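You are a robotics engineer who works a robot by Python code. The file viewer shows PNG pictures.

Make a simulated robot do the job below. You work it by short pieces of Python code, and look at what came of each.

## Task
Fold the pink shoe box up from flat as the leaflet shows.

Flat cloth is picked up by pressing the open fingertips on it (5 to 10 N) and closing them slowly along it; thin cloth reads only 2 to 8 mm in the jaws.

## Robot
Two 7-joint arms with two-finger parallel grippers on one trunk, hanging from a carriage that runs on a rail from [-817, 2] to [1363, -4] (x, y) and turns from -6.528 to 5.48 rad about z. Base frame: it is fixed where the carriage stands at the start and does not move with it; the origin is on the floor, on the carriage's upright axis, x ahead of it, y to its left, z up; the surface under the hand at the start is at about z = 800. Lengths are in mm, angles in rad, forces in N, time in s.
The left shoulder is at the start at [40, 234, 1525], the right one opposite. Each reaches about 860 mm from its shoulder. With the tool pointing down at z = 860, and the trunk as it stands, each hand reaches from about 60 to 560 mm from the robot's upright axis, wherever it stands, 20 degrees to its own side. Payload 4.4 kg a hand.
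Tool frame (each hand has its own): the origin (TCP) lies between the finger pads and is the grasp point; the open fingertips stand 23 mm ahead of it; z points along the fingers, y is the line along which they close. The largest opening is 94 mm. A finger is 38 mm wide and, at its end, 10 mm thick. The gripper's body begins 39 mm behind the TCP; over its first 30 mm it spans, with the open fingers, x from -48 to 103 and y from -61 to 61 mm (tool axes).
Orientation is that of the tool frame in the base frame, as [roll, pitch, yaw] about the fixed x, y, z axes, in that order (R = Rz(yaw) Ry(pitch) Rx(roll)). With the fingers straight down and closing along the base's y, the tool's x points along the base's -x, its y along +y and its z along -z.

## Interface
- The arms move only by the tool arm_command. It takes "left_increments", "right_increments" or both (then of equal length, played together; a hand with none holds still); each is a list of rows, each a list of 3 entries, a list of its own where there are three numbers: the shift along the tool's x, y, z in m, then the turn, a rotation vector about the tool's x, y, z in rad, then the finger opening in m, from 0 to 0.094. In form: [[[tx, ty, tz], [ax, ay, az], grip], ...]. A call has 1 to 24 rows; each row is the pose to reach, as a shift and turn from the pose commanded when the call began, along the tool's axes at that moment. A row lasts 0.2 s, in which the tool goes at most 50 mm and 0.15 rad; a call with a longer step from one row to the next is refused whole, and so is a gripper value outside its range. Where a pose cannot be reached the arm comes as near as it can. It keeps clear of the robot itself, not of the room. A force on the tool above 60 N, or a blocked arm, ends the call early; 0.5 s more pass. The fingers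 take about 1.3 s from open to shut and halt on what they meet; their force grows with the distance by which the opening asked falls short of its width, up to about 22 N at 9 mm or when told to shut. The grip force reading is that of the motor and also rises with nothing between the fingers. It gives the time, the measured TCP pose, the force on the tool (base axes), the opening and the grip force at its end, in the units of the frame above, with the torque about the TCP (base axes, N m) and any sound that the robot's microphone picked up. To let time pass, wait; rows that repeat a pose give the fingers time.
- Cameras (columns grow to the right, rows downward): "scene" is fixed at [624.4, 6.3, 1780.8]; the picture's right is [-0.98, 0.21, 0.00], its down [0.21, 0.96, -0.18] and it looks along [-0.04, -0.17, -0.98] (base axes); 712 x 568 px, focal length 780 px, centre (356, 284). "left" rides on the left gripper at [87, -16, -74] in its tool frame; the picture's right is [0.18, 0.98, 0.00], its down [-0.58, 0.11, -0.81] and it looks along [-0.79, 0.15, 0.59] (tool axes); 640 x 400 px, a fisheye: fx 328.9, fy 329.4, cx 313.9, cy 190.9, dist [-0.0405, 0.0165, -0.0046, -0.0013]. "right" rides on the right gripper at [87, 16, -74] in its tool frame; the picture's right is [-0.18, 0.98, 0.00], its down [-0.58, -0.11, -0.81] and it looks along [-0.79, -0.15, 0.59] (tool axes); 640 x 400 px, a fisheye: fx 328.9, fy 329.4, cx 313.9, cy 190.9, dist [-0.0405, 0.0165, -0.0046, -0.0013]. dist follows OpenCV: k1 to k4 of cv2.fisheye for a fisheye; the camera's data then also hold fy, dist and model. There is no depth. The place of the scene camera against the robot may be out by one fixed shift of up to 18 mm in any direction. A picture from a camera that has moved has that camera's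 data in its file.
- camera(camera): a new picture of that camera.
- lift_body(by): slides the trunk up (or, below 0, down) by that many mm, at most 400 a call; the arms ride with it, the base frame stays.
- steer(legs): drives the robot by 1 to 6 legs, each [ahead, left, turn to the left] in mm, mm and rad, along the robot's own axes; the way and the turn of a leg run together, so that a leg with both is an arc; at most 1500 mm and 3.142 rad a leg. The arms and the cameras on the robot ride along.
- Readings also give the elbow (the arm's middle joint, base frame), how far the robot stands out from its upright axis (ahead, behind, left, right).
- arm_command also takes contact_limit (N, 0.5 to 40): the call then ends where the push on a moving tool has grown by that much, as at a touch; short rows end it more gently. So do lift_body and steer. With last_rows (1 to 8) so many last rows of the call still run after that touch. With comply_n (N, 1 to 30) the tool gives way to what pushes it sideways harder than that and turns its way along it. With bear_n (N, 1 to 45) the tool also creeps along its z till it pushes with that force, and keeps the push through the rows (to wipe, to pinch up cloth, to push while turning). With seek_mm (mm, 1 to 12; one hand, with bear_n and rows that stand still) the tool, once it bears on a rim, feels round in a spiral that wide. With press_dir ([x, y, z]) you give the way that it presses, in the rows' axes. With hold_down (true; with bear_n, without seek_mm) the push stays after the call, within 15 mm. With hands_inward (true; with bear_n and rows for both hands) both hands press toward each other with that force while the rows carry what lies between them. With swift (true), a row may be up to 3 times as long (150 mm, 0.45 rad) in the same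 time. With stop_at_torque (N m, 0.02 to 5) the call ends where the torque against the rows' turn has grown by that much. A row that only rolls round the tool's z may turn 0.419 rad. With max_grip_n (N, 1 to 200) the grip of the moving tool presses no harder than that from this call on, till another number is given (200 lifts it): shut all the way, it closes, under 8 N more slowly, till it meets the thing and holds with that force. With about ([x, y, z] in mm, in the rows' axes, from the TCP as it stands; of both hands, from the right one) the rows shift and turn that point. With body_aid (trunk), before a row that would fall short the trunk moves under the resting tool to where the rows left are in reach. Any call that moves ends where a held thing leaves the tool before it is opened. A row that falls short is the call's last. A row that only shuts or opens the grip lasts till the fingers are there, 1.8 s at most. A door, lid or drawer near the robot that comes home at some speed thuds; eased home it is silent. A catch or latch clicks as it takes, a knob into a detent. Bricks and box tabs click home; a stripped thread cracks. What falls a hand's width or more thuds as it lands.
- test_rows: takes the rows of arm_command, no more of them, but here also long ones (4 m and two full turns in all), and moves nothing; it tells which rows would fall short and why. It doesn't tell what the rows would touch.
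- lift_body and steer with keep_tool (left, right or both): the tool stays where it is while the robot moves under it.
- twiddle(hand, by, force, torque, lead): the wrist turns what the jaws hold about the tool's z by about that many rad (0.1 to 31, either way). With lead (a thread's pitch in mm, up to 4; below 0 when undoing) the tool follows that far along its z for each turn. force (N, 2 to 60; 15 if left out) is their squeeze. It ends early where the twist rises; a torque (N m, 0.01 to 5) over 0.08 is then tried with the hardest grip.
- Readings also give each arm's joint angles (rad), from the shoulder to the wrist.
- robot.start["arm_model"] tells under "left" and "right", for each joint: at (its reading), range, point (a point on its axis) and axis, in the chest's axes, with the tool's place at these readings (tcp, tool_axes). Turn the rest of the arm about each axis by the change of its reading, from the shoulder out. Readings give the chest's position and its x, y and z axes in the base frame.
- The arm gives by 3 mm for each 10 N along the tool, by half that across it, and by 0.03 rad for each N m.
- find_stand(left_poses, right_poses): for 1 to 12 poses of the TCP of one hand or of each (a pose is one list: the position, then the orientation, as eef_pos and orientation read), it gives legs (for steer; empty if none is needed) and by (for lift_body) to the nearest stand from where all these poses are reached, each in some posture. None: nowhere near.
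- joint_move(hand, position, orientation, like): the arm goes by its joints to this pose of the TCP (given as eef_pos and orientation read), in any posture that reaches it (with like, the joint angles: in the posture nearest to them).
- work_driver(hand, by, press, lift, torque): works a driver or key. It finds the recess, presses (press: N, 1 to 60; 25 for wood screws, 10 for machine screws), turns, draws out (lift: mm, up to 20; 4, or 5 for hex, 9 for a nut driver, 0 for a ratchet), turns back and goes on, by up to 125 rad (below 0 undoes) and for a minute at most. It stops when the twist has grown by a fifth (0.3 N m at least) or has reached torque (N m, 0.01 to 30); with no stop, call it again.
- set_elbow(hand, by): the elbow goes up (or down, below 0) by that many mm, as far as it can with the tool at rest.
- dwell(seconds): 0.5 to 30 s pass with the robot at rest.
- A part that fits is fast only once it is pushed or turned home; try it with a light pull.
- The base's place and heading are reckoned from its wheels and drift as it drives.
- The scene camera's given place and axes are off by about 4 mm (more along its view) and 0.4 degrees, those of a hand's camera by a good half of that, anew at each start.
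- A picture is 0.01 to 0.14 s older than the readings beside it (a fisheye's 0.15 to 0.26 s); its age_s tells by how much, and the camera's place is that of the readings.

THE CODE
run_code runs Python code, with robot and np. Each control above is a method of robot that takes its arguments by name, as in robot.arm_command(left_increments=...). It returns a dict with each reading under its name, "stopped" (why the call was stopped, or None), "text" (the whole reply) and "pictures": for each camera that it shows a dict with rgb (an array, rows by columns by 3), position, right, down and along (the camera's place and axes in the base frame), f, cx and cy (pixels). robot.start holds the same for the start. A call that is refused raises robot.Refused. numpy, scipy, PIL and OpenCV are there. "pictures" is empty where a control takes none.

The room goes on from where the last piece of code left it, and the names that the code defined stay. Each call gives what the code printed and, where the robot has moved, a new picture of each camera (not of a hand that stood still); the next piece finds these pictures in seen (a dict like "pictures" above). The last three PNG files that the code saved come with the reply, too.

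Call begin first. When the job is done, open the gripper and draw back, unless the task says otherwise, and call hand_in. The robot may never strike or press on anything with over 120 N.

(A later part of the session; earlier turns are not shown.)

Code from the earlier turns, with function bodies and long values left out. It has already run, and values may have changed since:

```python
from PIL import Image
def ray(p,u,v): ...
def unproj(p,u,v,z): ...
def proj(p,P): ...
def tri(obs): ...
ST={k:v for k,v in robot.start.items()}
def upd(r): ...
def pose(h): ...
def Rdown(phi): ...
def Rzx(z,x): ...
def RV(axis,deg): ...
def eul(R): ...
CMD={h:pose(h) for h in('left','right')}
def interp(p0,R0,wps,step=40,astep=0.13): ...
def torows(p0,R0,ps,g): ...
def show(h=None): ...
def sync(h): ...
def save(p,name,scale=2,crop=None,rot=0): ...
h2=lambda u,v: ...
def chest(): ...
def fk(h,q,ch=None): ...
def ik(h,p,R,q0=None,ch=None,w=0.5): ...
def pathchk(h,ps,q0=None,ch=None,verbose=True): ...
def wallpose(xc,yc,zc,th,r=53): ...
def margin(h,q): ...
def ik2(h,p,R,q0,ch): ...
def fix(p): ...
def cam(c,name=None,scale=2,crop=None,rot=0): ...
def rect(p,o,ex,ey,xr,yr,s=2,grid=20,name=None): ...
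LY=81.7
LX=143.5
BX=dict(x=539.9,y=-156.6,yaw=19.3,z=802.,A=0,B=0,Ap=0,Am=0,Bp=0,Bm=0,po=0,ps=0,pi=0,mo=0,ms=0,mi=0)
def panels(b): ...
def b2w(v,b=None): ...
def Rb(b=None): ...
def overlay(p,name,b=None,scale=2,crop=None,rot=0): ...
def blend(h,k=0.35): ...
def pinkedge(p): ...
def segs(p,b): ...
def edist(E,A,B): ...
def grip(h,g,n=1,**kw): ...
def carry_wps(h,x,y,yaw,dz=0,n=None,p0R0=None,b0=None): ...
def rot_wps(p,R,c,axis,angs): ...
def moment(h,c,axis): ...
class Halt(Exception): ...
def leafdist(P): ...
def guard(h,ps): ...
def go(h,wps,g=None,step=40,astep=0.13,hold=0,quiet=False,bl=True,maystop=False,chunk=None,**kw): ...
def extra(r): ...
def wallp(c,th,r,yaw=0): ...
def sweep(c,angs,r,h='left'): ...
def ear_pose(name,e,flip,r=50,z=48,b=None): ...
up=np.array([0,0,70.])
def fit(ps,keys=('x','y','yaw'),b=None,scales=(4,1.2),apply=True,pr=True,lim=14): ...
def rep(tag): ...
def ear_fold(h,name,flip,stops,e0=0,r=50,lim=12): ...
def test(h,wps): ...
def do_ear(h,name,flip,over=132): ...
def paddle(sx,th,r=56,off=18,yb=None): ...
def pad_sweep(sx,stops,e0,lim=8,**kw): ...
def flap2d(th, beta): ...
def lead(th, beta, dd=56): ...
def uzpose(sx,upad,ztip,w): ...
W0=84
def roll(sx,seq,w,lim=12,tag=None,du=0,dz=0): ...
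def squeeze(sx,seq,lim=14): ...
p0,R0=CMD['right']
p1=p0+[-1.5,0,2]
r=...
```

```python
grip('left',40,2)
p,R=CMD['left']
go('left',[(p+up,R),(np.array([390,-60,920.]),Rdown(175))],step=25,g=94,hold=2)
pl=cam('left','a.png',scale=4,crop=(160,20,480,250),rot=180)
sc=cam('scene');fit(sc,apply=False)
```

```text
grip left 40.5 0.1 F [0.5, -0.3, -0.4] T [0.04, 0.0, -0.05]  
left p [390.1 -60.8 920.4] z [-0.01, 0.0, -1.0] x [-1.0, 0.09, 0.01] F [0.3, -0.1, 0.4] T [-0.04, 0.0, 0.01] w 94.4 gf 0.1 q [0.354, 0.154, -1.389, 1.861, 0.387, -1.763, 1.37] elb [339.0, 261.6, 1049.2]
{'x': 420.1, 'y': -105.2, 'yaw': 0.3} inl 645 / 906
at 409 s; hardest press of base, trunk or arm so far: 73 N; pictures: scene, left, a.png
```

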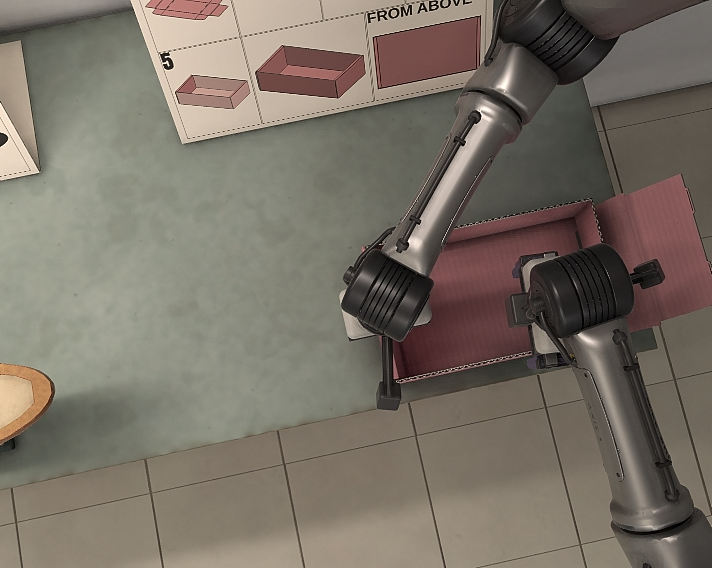

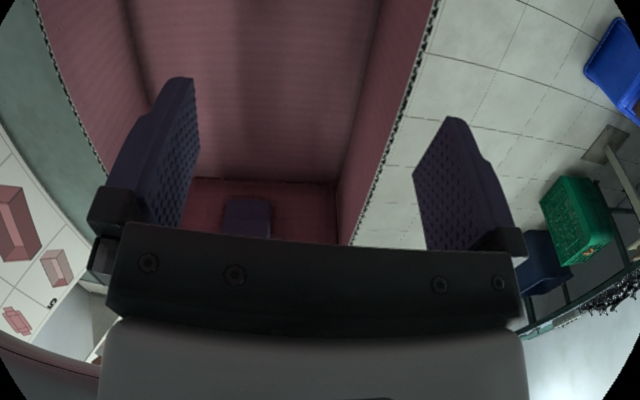

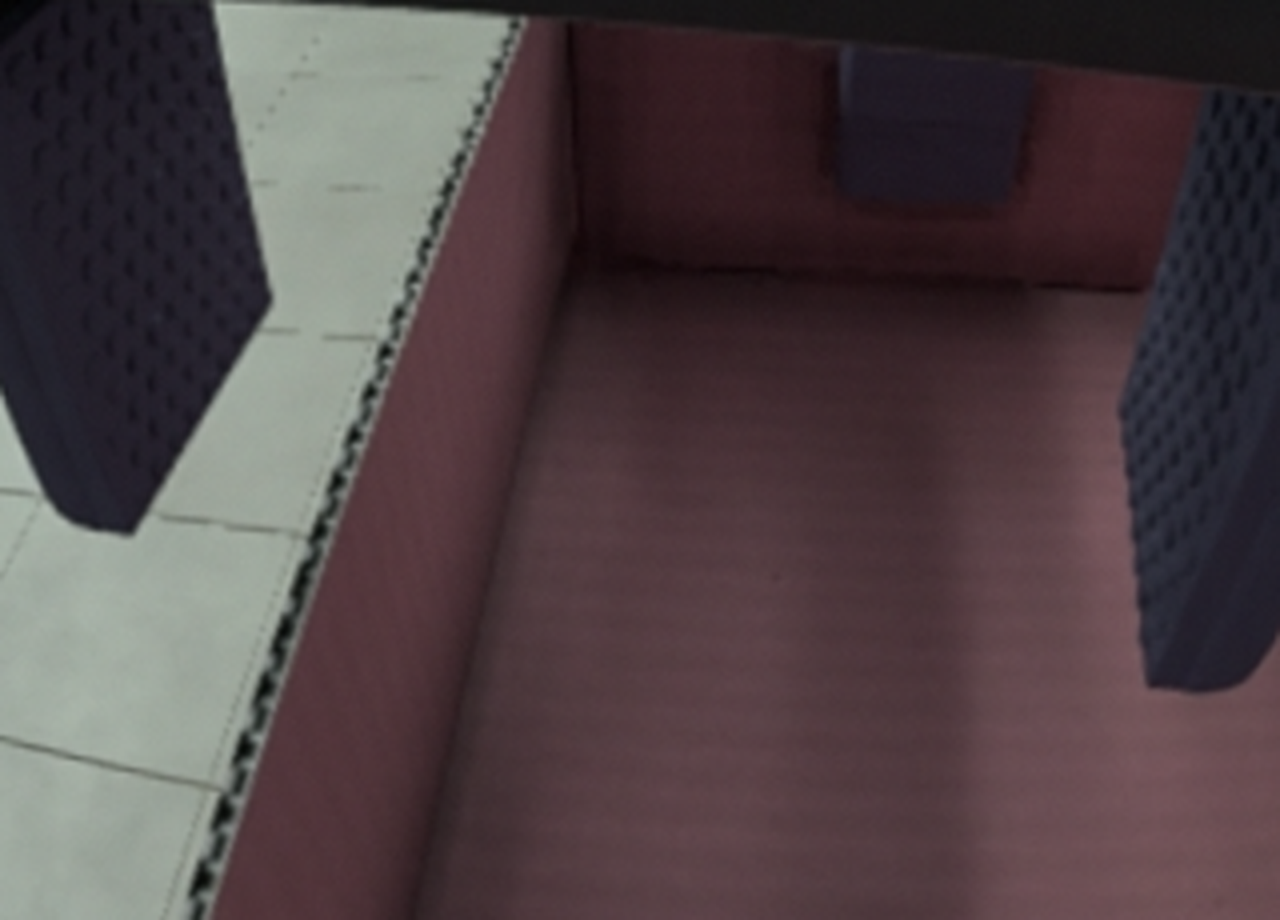

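```python
def st(tag):
    print(tag,pose('right')[0],ST['right_ft_force'],ST['right_ft_torque'],'w',ST['right_gripper_width'],ST['right_gripper_force'])
p1=p0+[-1,0,-1.5]
for i in range(4):
    w_=ST['right_gripper_width']
    go('right',(CMD['right'][0],R0),g=w_+4.5,bl=False,hold=2,quiet=True)
    go('right',(p1,R0),bl=False,hold=2,quiet=True);st(' open')
    go('right',(p1,R0),g=0,bl=False,hold=4,quiet=True);st(' shut')
    if ST['right_gripper_width']<12: break
    go('right',(p1+[0,0,2],RV([0,1,0],3)@R0),bl=False,hold=4,quiet=True);st(' rock')
    if ST['right_gripper_width']<12: break
pl=cam('left','a.png',scale=4,crop=(160,20,480,250),rot=180)
```

```text
open [ 557.6 -104.2  848.6] [-0.8, -0.3, 1.4] [-0.01, 0.03, 0.0] w 22.9 0.3
 shut [ 557.7 -104.   848.9] [1.2, -0.4, 2.2] [0.06, 0.46, -0.02] w 18.5 20.1
 rock [ 557.4 -102.7  850.7] [1.2, 0.1, -0.2] [-0.08, 0.02, -0.01] w 12.8 17.5
 open [ 558.4 -103.1  849. ] [0.0, -0.4, 0.0] [0.04, 0.01, -0.02] w 17.6 0.0
 shut [ 558.5 -103.1  849.3] [0.4, -0.4, 0.9] [0.09, 0.29, -0.03] w 9.6 22.9
at 417 s; hardest press of base, trunk or arm so far: 73 N; pictures: scene, right, a.png
```

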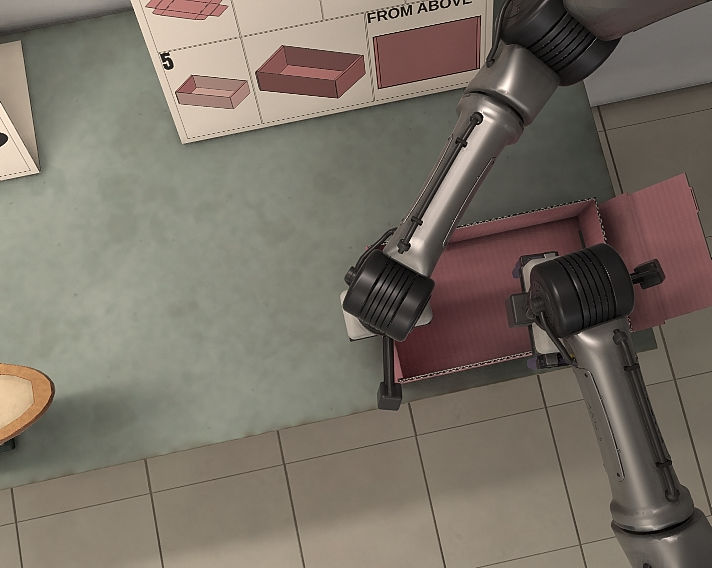

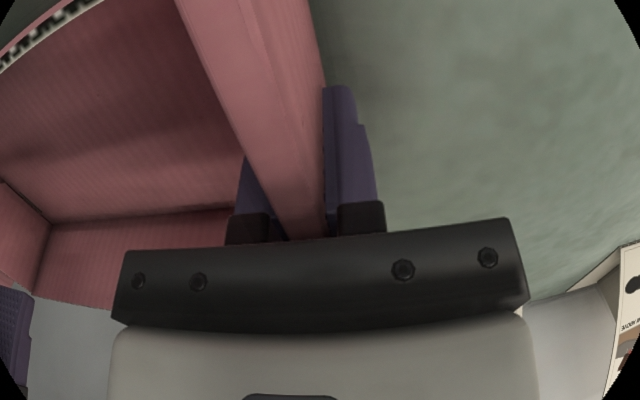

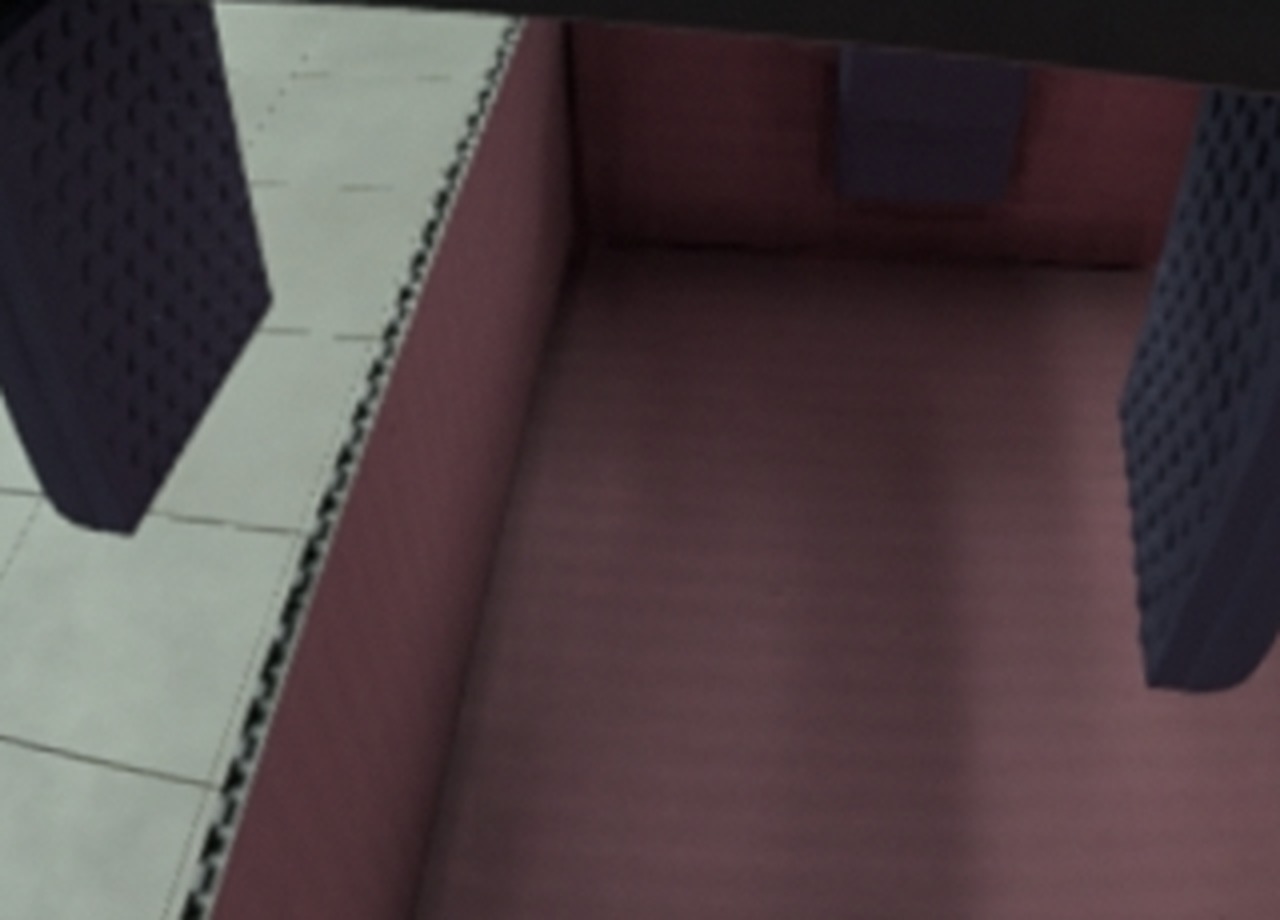

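```python
print([k for k in ST.keys()])
print({k:v for k,v in ST.items() if 'sound' in k.lower() or 'hear' in k.lower()})
```

```text
['stopped', 'text', 'clock', 'left_eef_pos', 'left_orientation', 'left_ft_force', 'left_ft_torque', 'left_gripper_width', 'left_gripper_force', 'left_joint angles', 'left_elbow', 'right_eef_pos', 'right_orientation', 'right_ft_force', 'right_ft_torque', 'right_gripper_width', 'right_gripper_force', 'right_joint angles', 'right_elbow', 'trunk travel left (down, up)', 'robot x, y, heading', 'stands out', 'chest position', 'chest axes', 'pictures', 'arm_model', "right joints allow a turn about the tool's z of", "left joints allow a turn about the tool's z of", 'left_mean force', 'right_mean force', 'stopped in row 11 (right hand)', 'stopped in row 8 (right hand)', 'left hand out of reach, approached as far as the arm can', 'the right forearm leant on something, up to 74 N', 'hardest press of base, trunk or arm so far', 'stops so far', 'stopped in row 7 (right hand)', 'the right forearm leant on something, up to 57 N', 'the right forearm leant on something, up to 58 N', 'the right forearm leant on something, up to 55 N', 'the right forearm leant on something, up to 56 N', 'the right forearm leant on something, up to 53 N', 'stopped in row 2 (right hand)', 'the right forearm leant on something, up to 37 N', 'the right forearm leant on something, up to 36 N', 'the right forearm leant on something, up to 15 N']
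{}
at 417 s; hardest press of base, trunk or arm so far: 73 N; pictures: none, as the robot has not moved
```

```python
for a,dz in((3,2),(0,0),(-2,0),(-3.5,0),(0,0)):
    r=go('right',(p1+[0,0,dz],RV([0,1,0],a)@R0),bl=False,hold=4,quiet=True);st(a)
pl=cam('left','a.png',scale=4,crop=(160,20,480,250),rot=180)
```

```text
3 [ 557.6 -104.   850.7] [0.2, 0.4, -0.2] [0.0, -0.09, 0.02] w 9.0 22.2
0 [ 558.3 -104.5  849.2] [-1.3, 0.8, 2.2] [-0.01, 0.05, 0.0] w 9.0 21.9
-2 [ 558.5 -104.8  849.6] [-0.9, 0.4, 0.8] [-0.15, 0.55, -0.04] w 9.1 22.2
-3.5 [ 558.4 -104.9  850.1] [-0.7, -0.4, 2.7] [0.0, 0.91, -0.05] w 9.5 22.6
0 [ 558.3 -103.9  849.7] [-0.3, 0.0, -0.5] [-0.03, 0.04, 0.06] w 9.0 21.4
at 423 s; hardest press of base, trunk or arm so far: 73 N; pictures: scene, a.png
```

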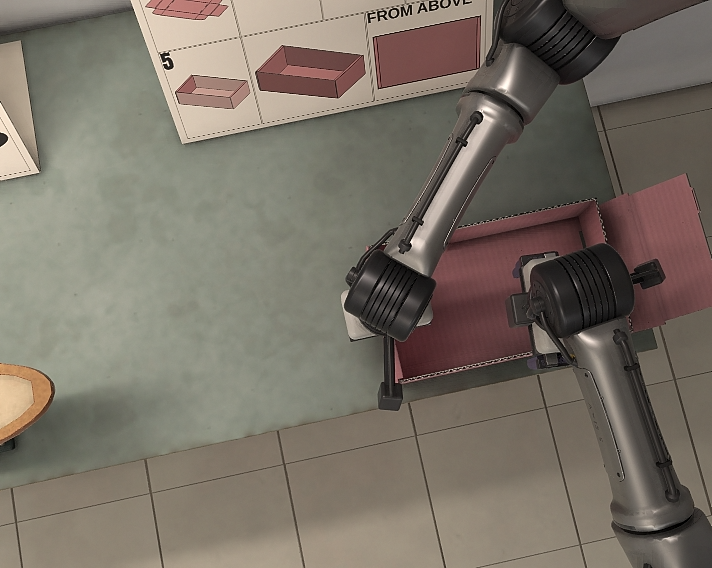

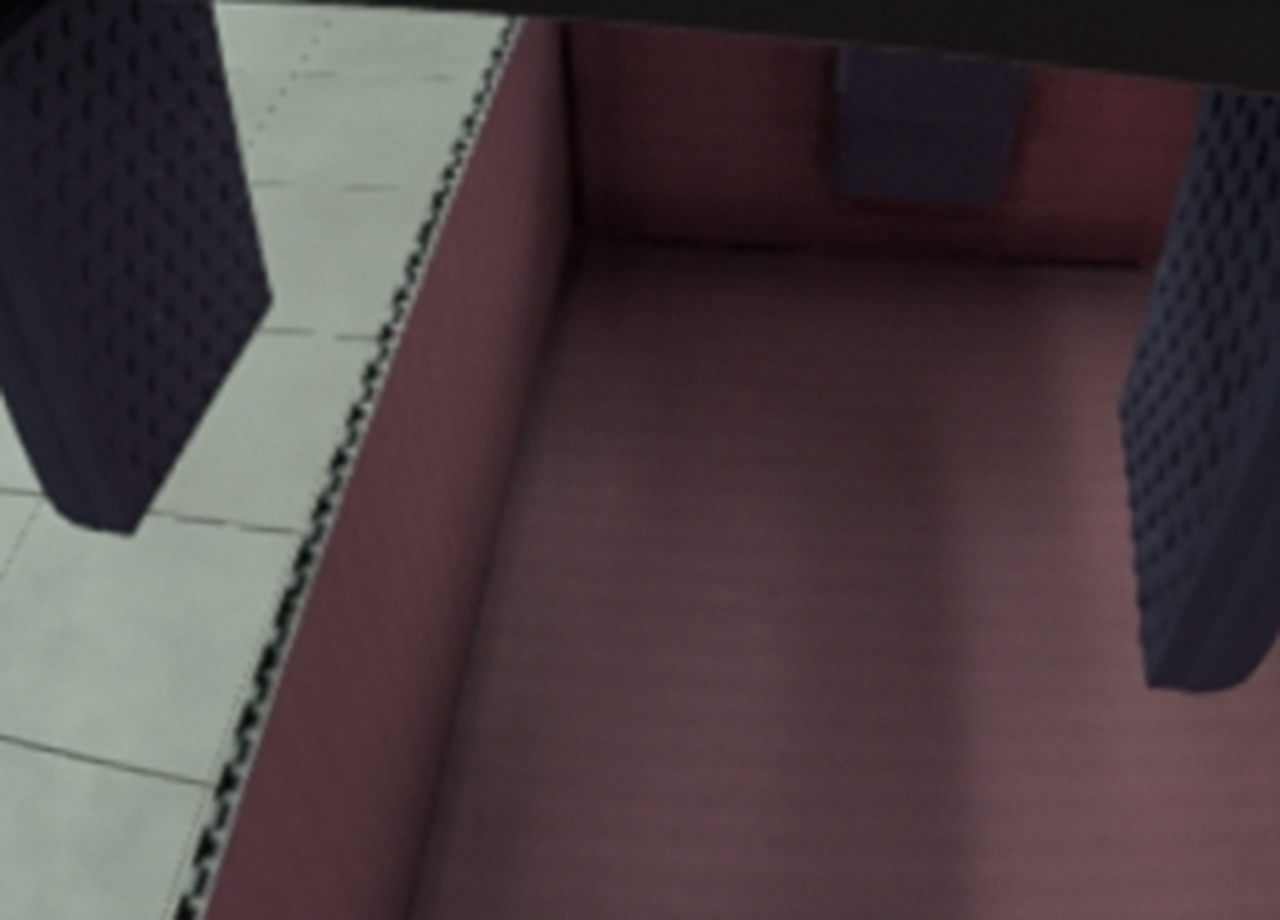

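```python
r=grip('right',13,4)
r=upd(robot.dwell(seconds=1));print(extra(r))
r=grip('right',30,4)
pl=cam('left','a.png',scale=4,crop=(160,20,480,250),rot=180)
pr=cam('right','b.png',rot=180)
```

```text
grip right 12.7 0.0 F [0.2, 1.0, -0.5] T [0.04, 0.03, -0.02]  

grip right 29.7 0.1 F [-0.7, -0.1, 0.4] T [0.0, 0.01, -0.02]
at 426 s; hardest press of base, trunk or arm so far: 73 N; pictures: scene, right, a.png, b.png
```

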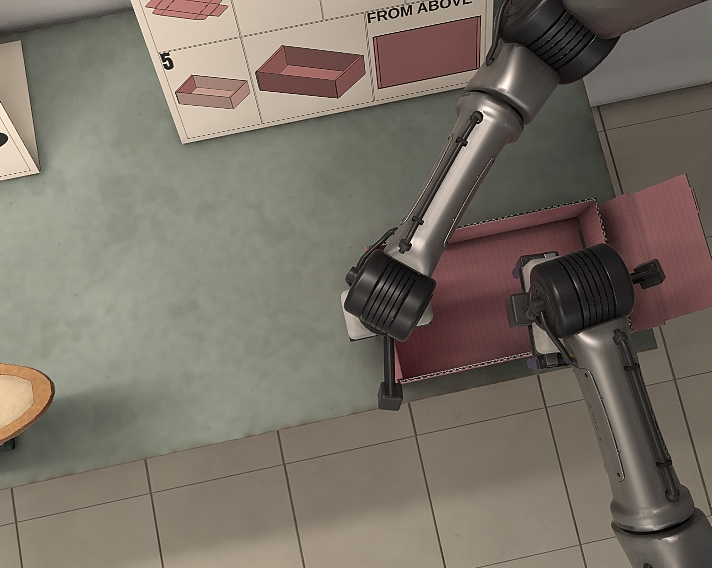

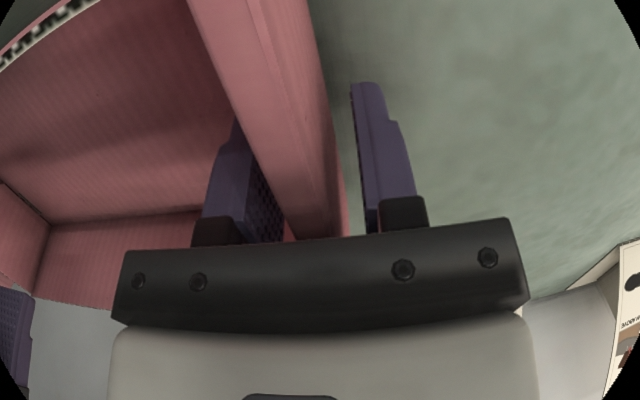

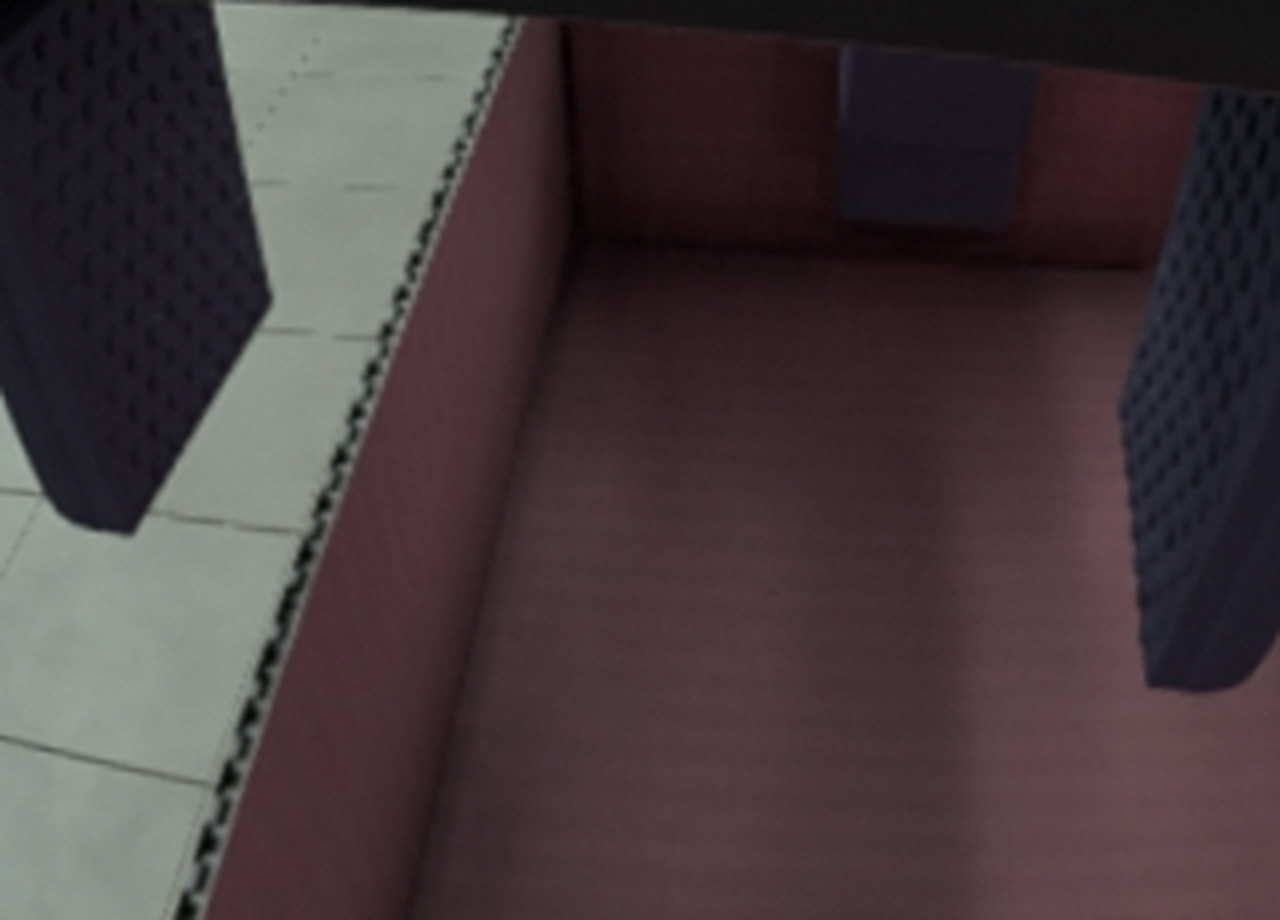

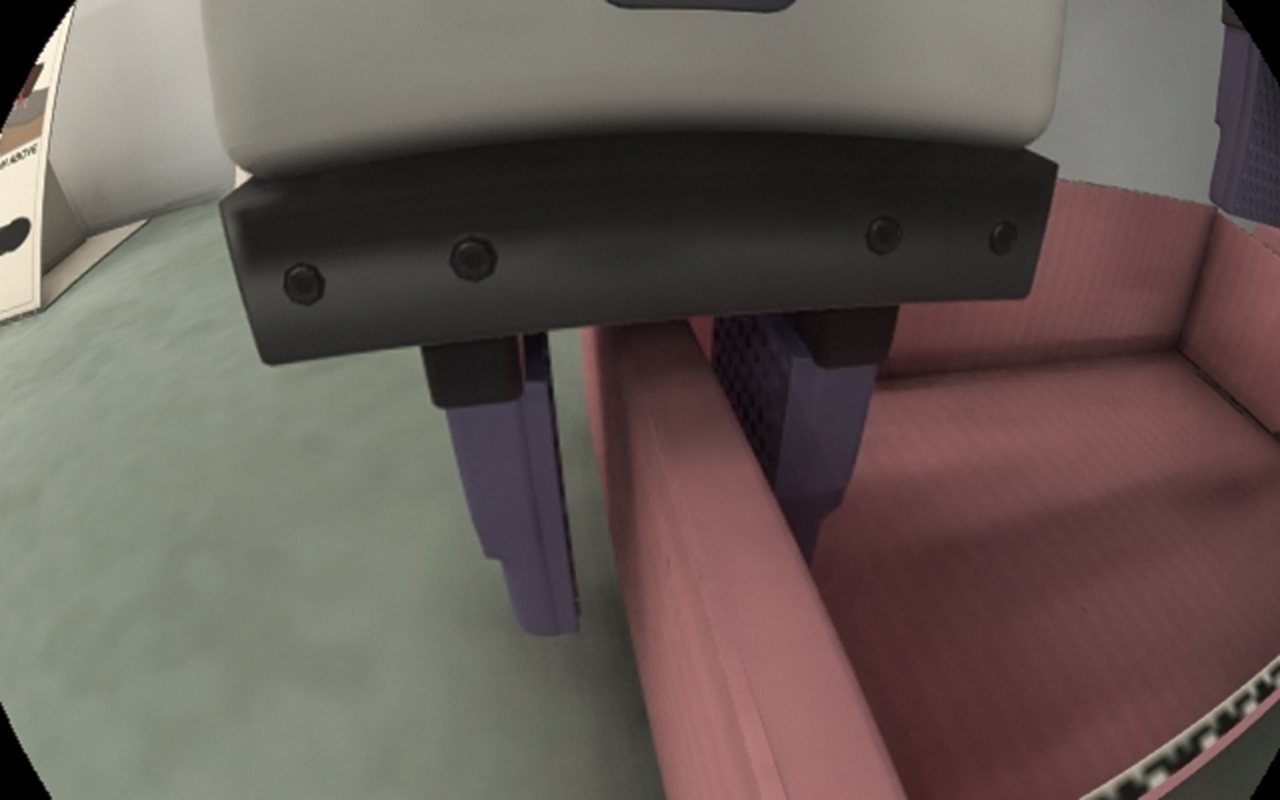

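```python
p,R=CMD['right']
go('right',[(p+[0,0,75],R),(np.array([690,-150,940.]),R)],step=25,chunk=5)
sc=cam('scene');BX.update(po=90,ps=90,pi=90);fit(sc)
go('left',[(np.array([490,-92,920.]),Rdown(172)),(np.array([500,-98,858.]),Rdown(172))],step=25,hold=3)
pl=cam('left');
def enh(p,name,crop,scale=4,rot=0,gam=0.6):
    im=p['rgb'][crop[1]:crop[3],crop[0]:crop[2]].astype(np.float32)/255
    im=np.clip(im/np.percentile(im,99),0,1)**gam
    I=Image.fromarray((im*255).astype(np.uint8));I=I.resize((I.width*scale,I.height*scale),Image.BICUBIC)
    if rot: I=I.rotate(rot,expand=True)
    I.save(name)
def camavg(c,n=5):
    ps=[cam(c) for _ in range(n)];p=dict(ps[-1]);p['rgb']=np.mean([q['rgb'] for q in ps],0).astype(np.uint8);return p
pl=camavg('left')
enh(pl,'a.png',(150,60,470,250),rot=180);overlay(pl,'b.png',scale=4,crop=(150,60,470,250),rot=180)
overlay(sc,'c.png',scale=3,crop=(300,150,712,420))
```

```text
right p [ 689.3 -152.4  941. ] z [-0.01, 0.0, -1.0] x [-0.0, 1.0, 0.0] F [-0.3, -0.1, 0.2] T [0.02, 0.02, -0.02] w 29.7 gf 0.1 q [0.578, 0.335, -0.792, 1.414, 0.625, -1.635, 2.229] elb [421.1, -339.2, 1107.2]
{'x': 420.5, 'y': -104.4, 'yaw': 0.1} inl 687 / 962
left p [500.5 -96.8 858.6] z [0.0, 0.0, -1.0] x [-0.99, 0.14, -0.0] F [0.2, 0.4, -0.6] T [0.01, 0.0, -0.01] w 94.4 gf 0.0 q [0.487, 0.002, -1.321, 1.361, 0.471, -1.499, 1.117] elb [388.5, 202.9, 1070.3]
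at 431 s; hardest press of base, trunk or arm so far: 73 N; pictures: scene, right, left, a.png, b.png, c.png
```

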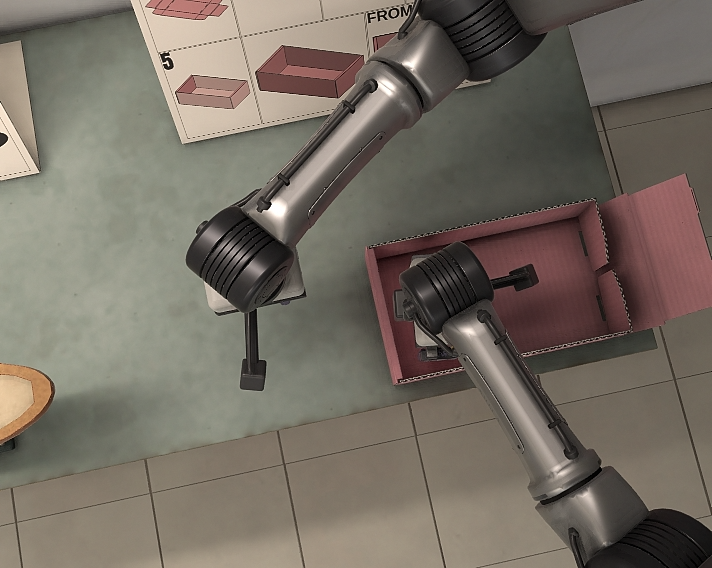

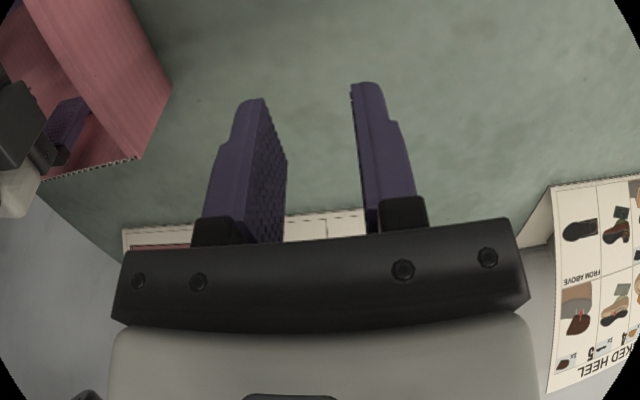

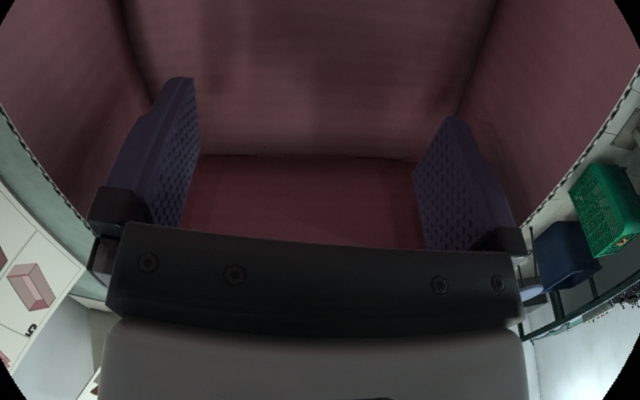

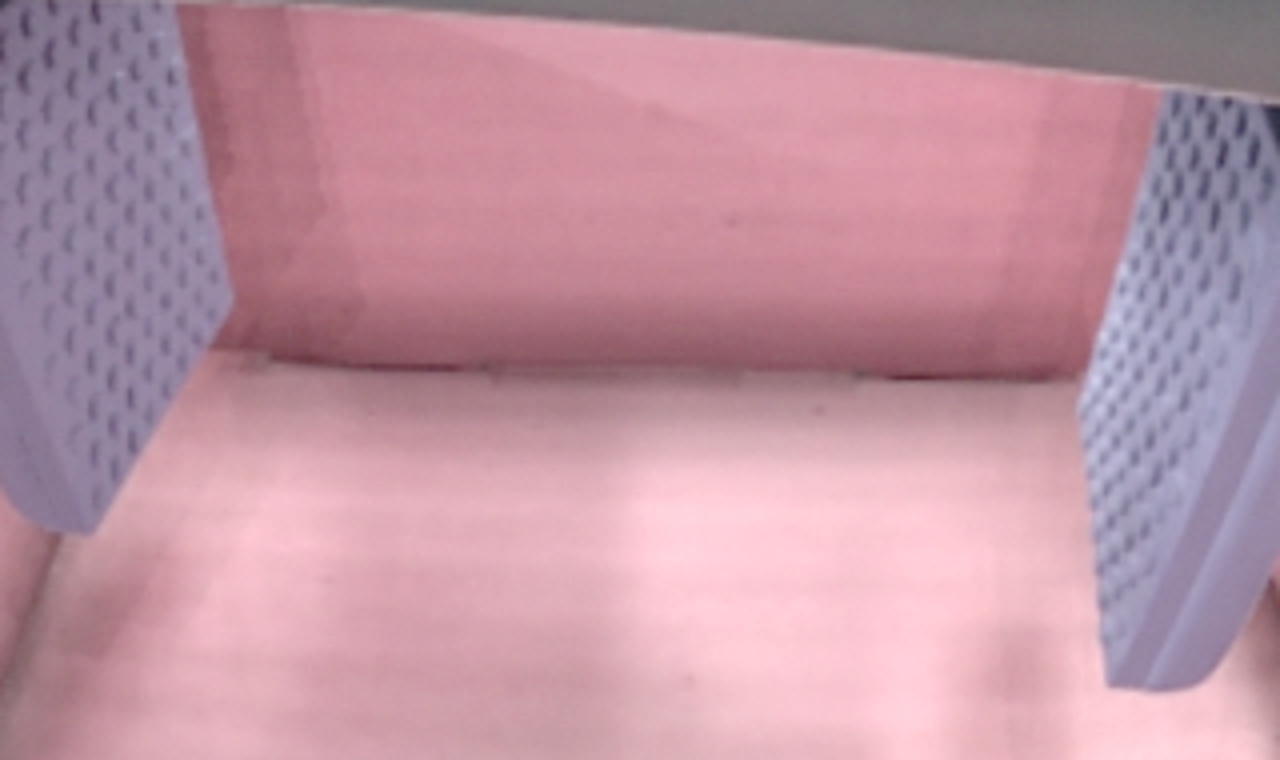

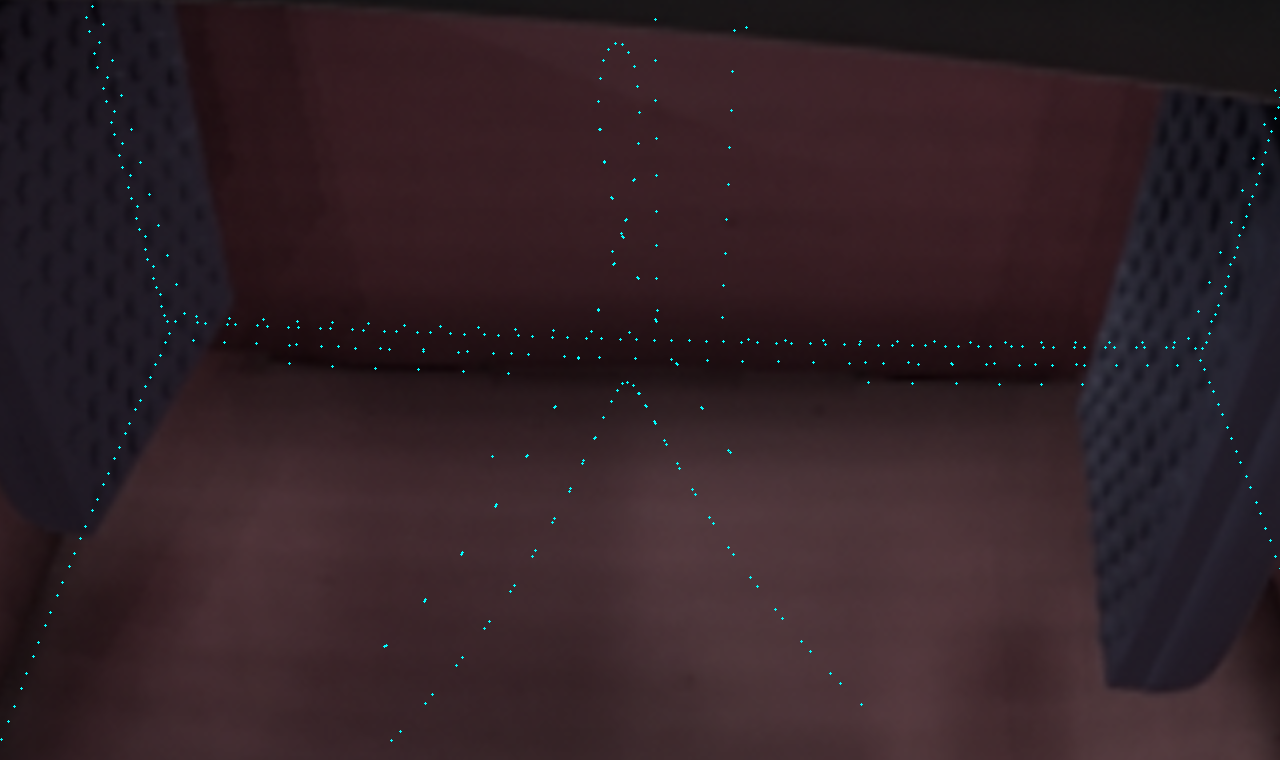

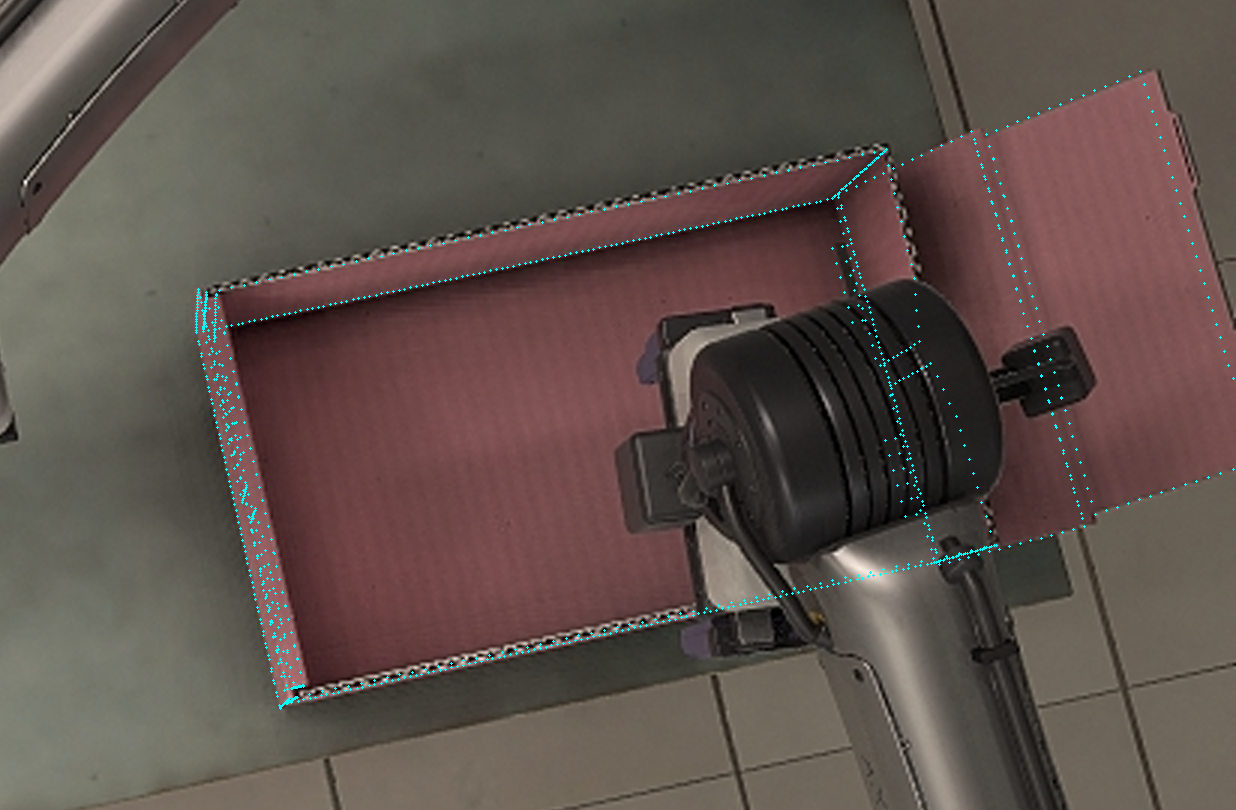

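```python
p,R=CMD['left']
go('left',[(p+[0,0,70],R),(np.array([440,80,945.]),Rdown(180))],step=30,g=40)
for yb in(-43,43):
    P=b2w([LX-3.5,yb,0]);Rr=Rdown(90+BX['yaw'])
    go('right',(np.r_[P[:2],930],Rr),g=0,step=25,hold=5,quiet=True)
    go('right',(np.r_[P[:2],914],Rr),step=8,hold=1,quiet=True)
    r=go('right',(np.r_[P[:2],898],Rr),step=1.5,contact_limit=2.5,maystop=True,quiet=True);st('touch')
    r=go('right',CMD['right'],bear_n=8,hold=8,bl=False,quiet=True);st('press');print(ST['right_mean force'])
    go('right',(np.r_[P[:2],925],Rr),step=15,quiet=True)
P=b2w([60,-LY,0])
go('right',(np.r_[P[:2],925],Rr),step=25,hold=2,quiet=True)
go('right',(np.r_[P[:2],912],Rr),step=8,hold=1,quiet=True)
r=go('right',(np.r_[P[:2],896],Rr),step=1.5,contact_limit=2.5,maystop=True,quiet=True);st('long wall')
go('right',(np.r_[P[:2],935],Rr),step=15)
```

```text
left p [438.7  78.5 944.4] z [-0.0, -0.0, -1.0] x [-1.0, 0.0, 0.0] F [1.1, 0.6, -1.3] T [0.01, -0.03, -0.02] w 39.8 gf 0.0 q [0.372, 0.504, -1.23, 2.098, 0.524, -1.721, 1.312] elb [342.1, 389.9, 1085.8]
STOP stopped in row 9 (right hand): the force on the tool changed by as much as was asked; the commanded pose now l | heard: click, click
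touch [ 561.2 -147.3  904.6] [0.3, -0.2, 0.4] [0.01, 0.02, -0.03] w 0.0 17.4
press [ 561.2 -147.3  904.2] [-0.1, 0.2, 8.2] [-0.08, 0.05, -0.03] w 0.0 17.6
[-0.34, -0.34, 7.08]
STOP stopped in row 8 (right hand): the force on the tool changed by as much as was asked; the commanded pose now l | 
touch [558.  -60.2 904.5] [-0.3, -0.7, 0.3] [0.01, 0.04, 0.03] w 0.0 17.4
press [558.4 -60.9 904.3] [-0.8, 1.0, 7.3] [-0.04, 0.05, 0.0] w 0.0 17.1
[-1.43, 1.21, 7.78]
STOP stopped in row 8 (right hand): the force on the tool changed by as much as was asked; the commanded pose now l | 
long wall [ 480.  -183.9  902. ] [-0.1, 0.4, 0.2] [0.03, -0.03, -0.02] w 0.0 17.8
right p [ 481.9 -189.1  936.2] z [-0.0, -0.0, -1.0] x [-0.0, 1.0, -0.0] F [0.2, 0.6, 0.6] T [-0.01, -0.03, 0.04] w 0.0 gf 17.3 q [0.129, 0.623, -0.78, 2.075, 0.532, -1.686, 2.471] elb [268.6, -435.5, 1087.5]
at 456 s; hardest press of base, trunk or arm so far: 73 N; pictures: scene, right, left
```

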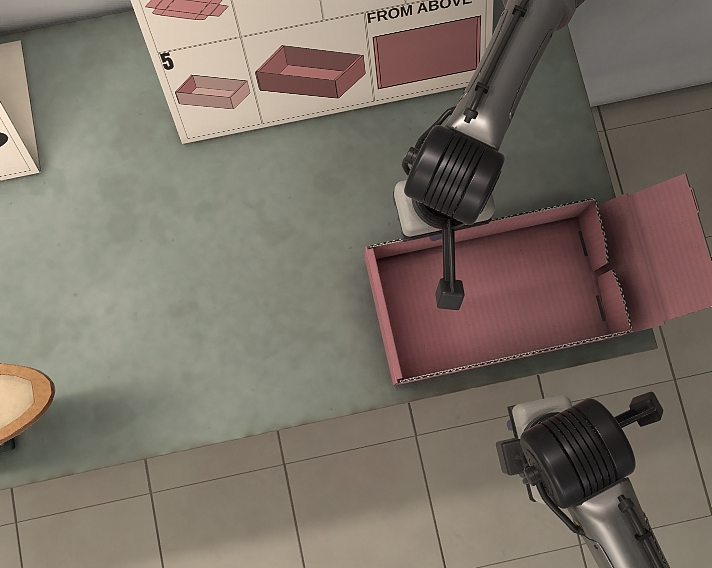

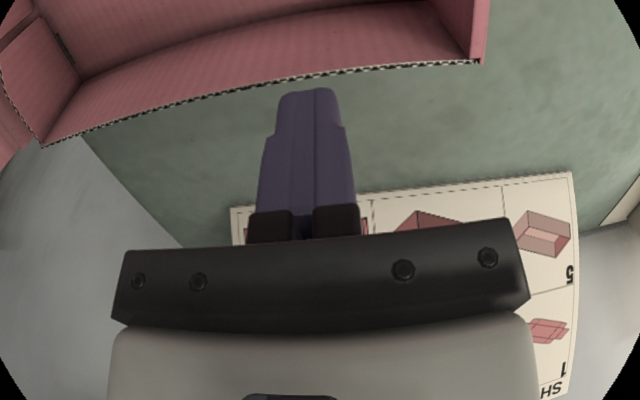

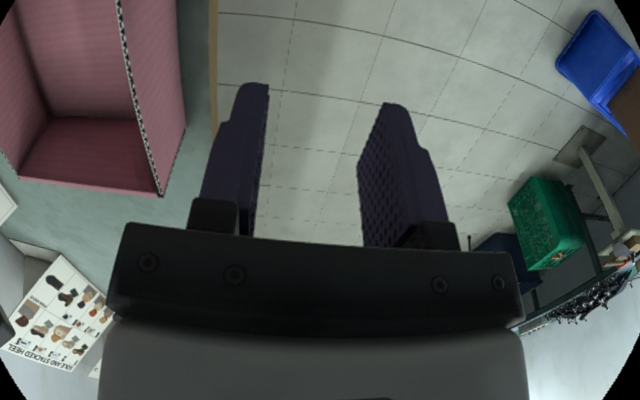

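```python
sc=cam('scene');fit(sc,keys=('x','y','yaw','mo'))
go('right',(np.array([420,-190,1000.]),Rdown(90)),step=25,chunk=3,g=84)
ph=b2w([75,LY,48])
go('left',(ph+[0,0,75],Rdown(180+BX['yaw'])),step=30,hold=1,quiet=True)
go('left',(ph,Rdown(180+BX['yaw'])),step=20,hold=2)
grip('left',0,3)
go('left',carry_wps('left',560,-100,0,dz=0.3),step=12,bl=False,hold=2)
BX.update(x=560,y=-100,yaw=0)
sc=cam('scene');fit(sc,keys=('x','y','yaw','mo'));overlay(sc,'a.png',scale=3,crop=(200,150,712,450))
th0=BX['mo']
seq1=[(th0+(90-th0)*s,26*s) for s in np.linspace(0,1,9)]+[(90,b_) for b_ in range(32,91,6)]
u0,z0=lead(*seq1[0])
stp=uzpose(-1,u0-12,z0,W0)
path=[(np.array([380,-100,1000.]),Rdown(90)),(np.r_[stp[0][:2],1000],stp[1]),stp]
full=path+[uzpose(-1,*lead(*s),W0) for s in seq1[::3]]+[uzpose(-1,8,23.5,10)]
test('right',full);o=pathchk('right',full)
```

```text
{'x': 420.6, 'y': -104.7, 'yaw': 0.3, 'mo': 58.8} inl 843 / 1149
right p [ 420.2 -190.3  999.9] z [-0.0, 0.01, -1.0] x [0.0, 1.0, 0.01] F [0.5, 0.5, -0.1] T [0.01, 0.02, -0.02] w 83.7 gf 0.1 q [0.049, 0.698, -0.759, 2.377, 0.548, -1.843, 2.611] elb [241.9, -458.1, 1097.0]
left p [495.2 -23.4 848.4] z [-0.0, 0.0, -1.0] x [-1.0, -0.0, 0.0] F [0.2, 0.0, -1.1] T [-0.01, -0.01, -0.01] w 39.8 gf 0.0 q [0.421, 0.182, -1.272, 1.532, 0.459, -1.501, 1.215] elb [370.5, 270.7, 1061.9]
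grip left 2.3 21.4 F [0.9, -0.9, -0.9] T [-0.02, 0.0, 0.0]  
left p [636.7 -19.8 848.6] z [-0.0, -0.0, -1.0] x [-1.0, 0.0, 0.0] F [-0.5, -0.1, 3.0] T [0.06, 0.02, 0.09] w 2.3 gf 21.4 q [0.63, 0.047, -1.171, 1.084, 0.609, -1.367, 0.941] elb [437.3, 223.6, 1102.9]
{'x': 563.3, 'y': -101.4, 'yaw': 0.2, 'mo': 58.3} inl 746 / 917
every row is in reach
[ 380. -100. 1000.] [0.16, 0.51, -1.07, 2.37, 0.41, -1.96, 2.84] err 0.0 elb [ 274. -394. 1066.]
[ 269. -102. 1000.] [-0.1, 0.52, -1.21, 2.46, 0.09, -1.96, 2.86] err 16.8 elb [ 183. -394. 1059.]
[ 269. -102.  948.] [-0.12, 0.58, -1.21, 2.37, 0.08, -1.79, 2.85] err 0.0 elb [ 175. -413. 1070.]
[ 281. -102.  948.] [-0.1, 0.57, -1.19, 2.36, 0.11, -1.79, 2.84] err 0.0 elb [ 183. -412. 1068.]
[ 324. -102.  963.] [-0.02, 0.54, -1.12, 2.37, 0.22, -1.85, 2.8] err 0.0 elb [ 212. -403. 1063.]
[ 367. -102.  961.] [0.05, 0.52, -1.05, 2.3, 0.31, -1.85, 2.76] err 0.0 elb [ 239. -397. 1062.]
[ 399. -102.  956.] [0.11, 0.5, -1.01, 2.24, 0.36, -1.83, 2.72] err 0.0 elb [ 258. -392. 1062.]
[ 414. -102.  946.] [0.13, 0.5, -1.0, 2.18, 0.38, -1.8, 2.7] err 0.0 elb [ 265. -389. 1062.]
[ 425. -102.  931.] [0.14, 0.49, -1.0, 2.12, 0.38, -1.76, 2.67] err 0.0 elb [ 269. -387. 1062.]
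[ 432. -102.  914.] [0.14, 0.49, -1.0, 2.06, 0.38, -1.71, 2.65] err 0.0 elb [ 269. -385. 1061.]
[ 423. -102.  848.] [0.1, 0.47, -1.04, 1.88, 0.32, -1.52, 2.63] err 0.0 elb [ 255. -379. 1056.]
at 465 s; hardest press of base, trunk or arm so far: 73 N; pictures: scene, right, left, a.png
```

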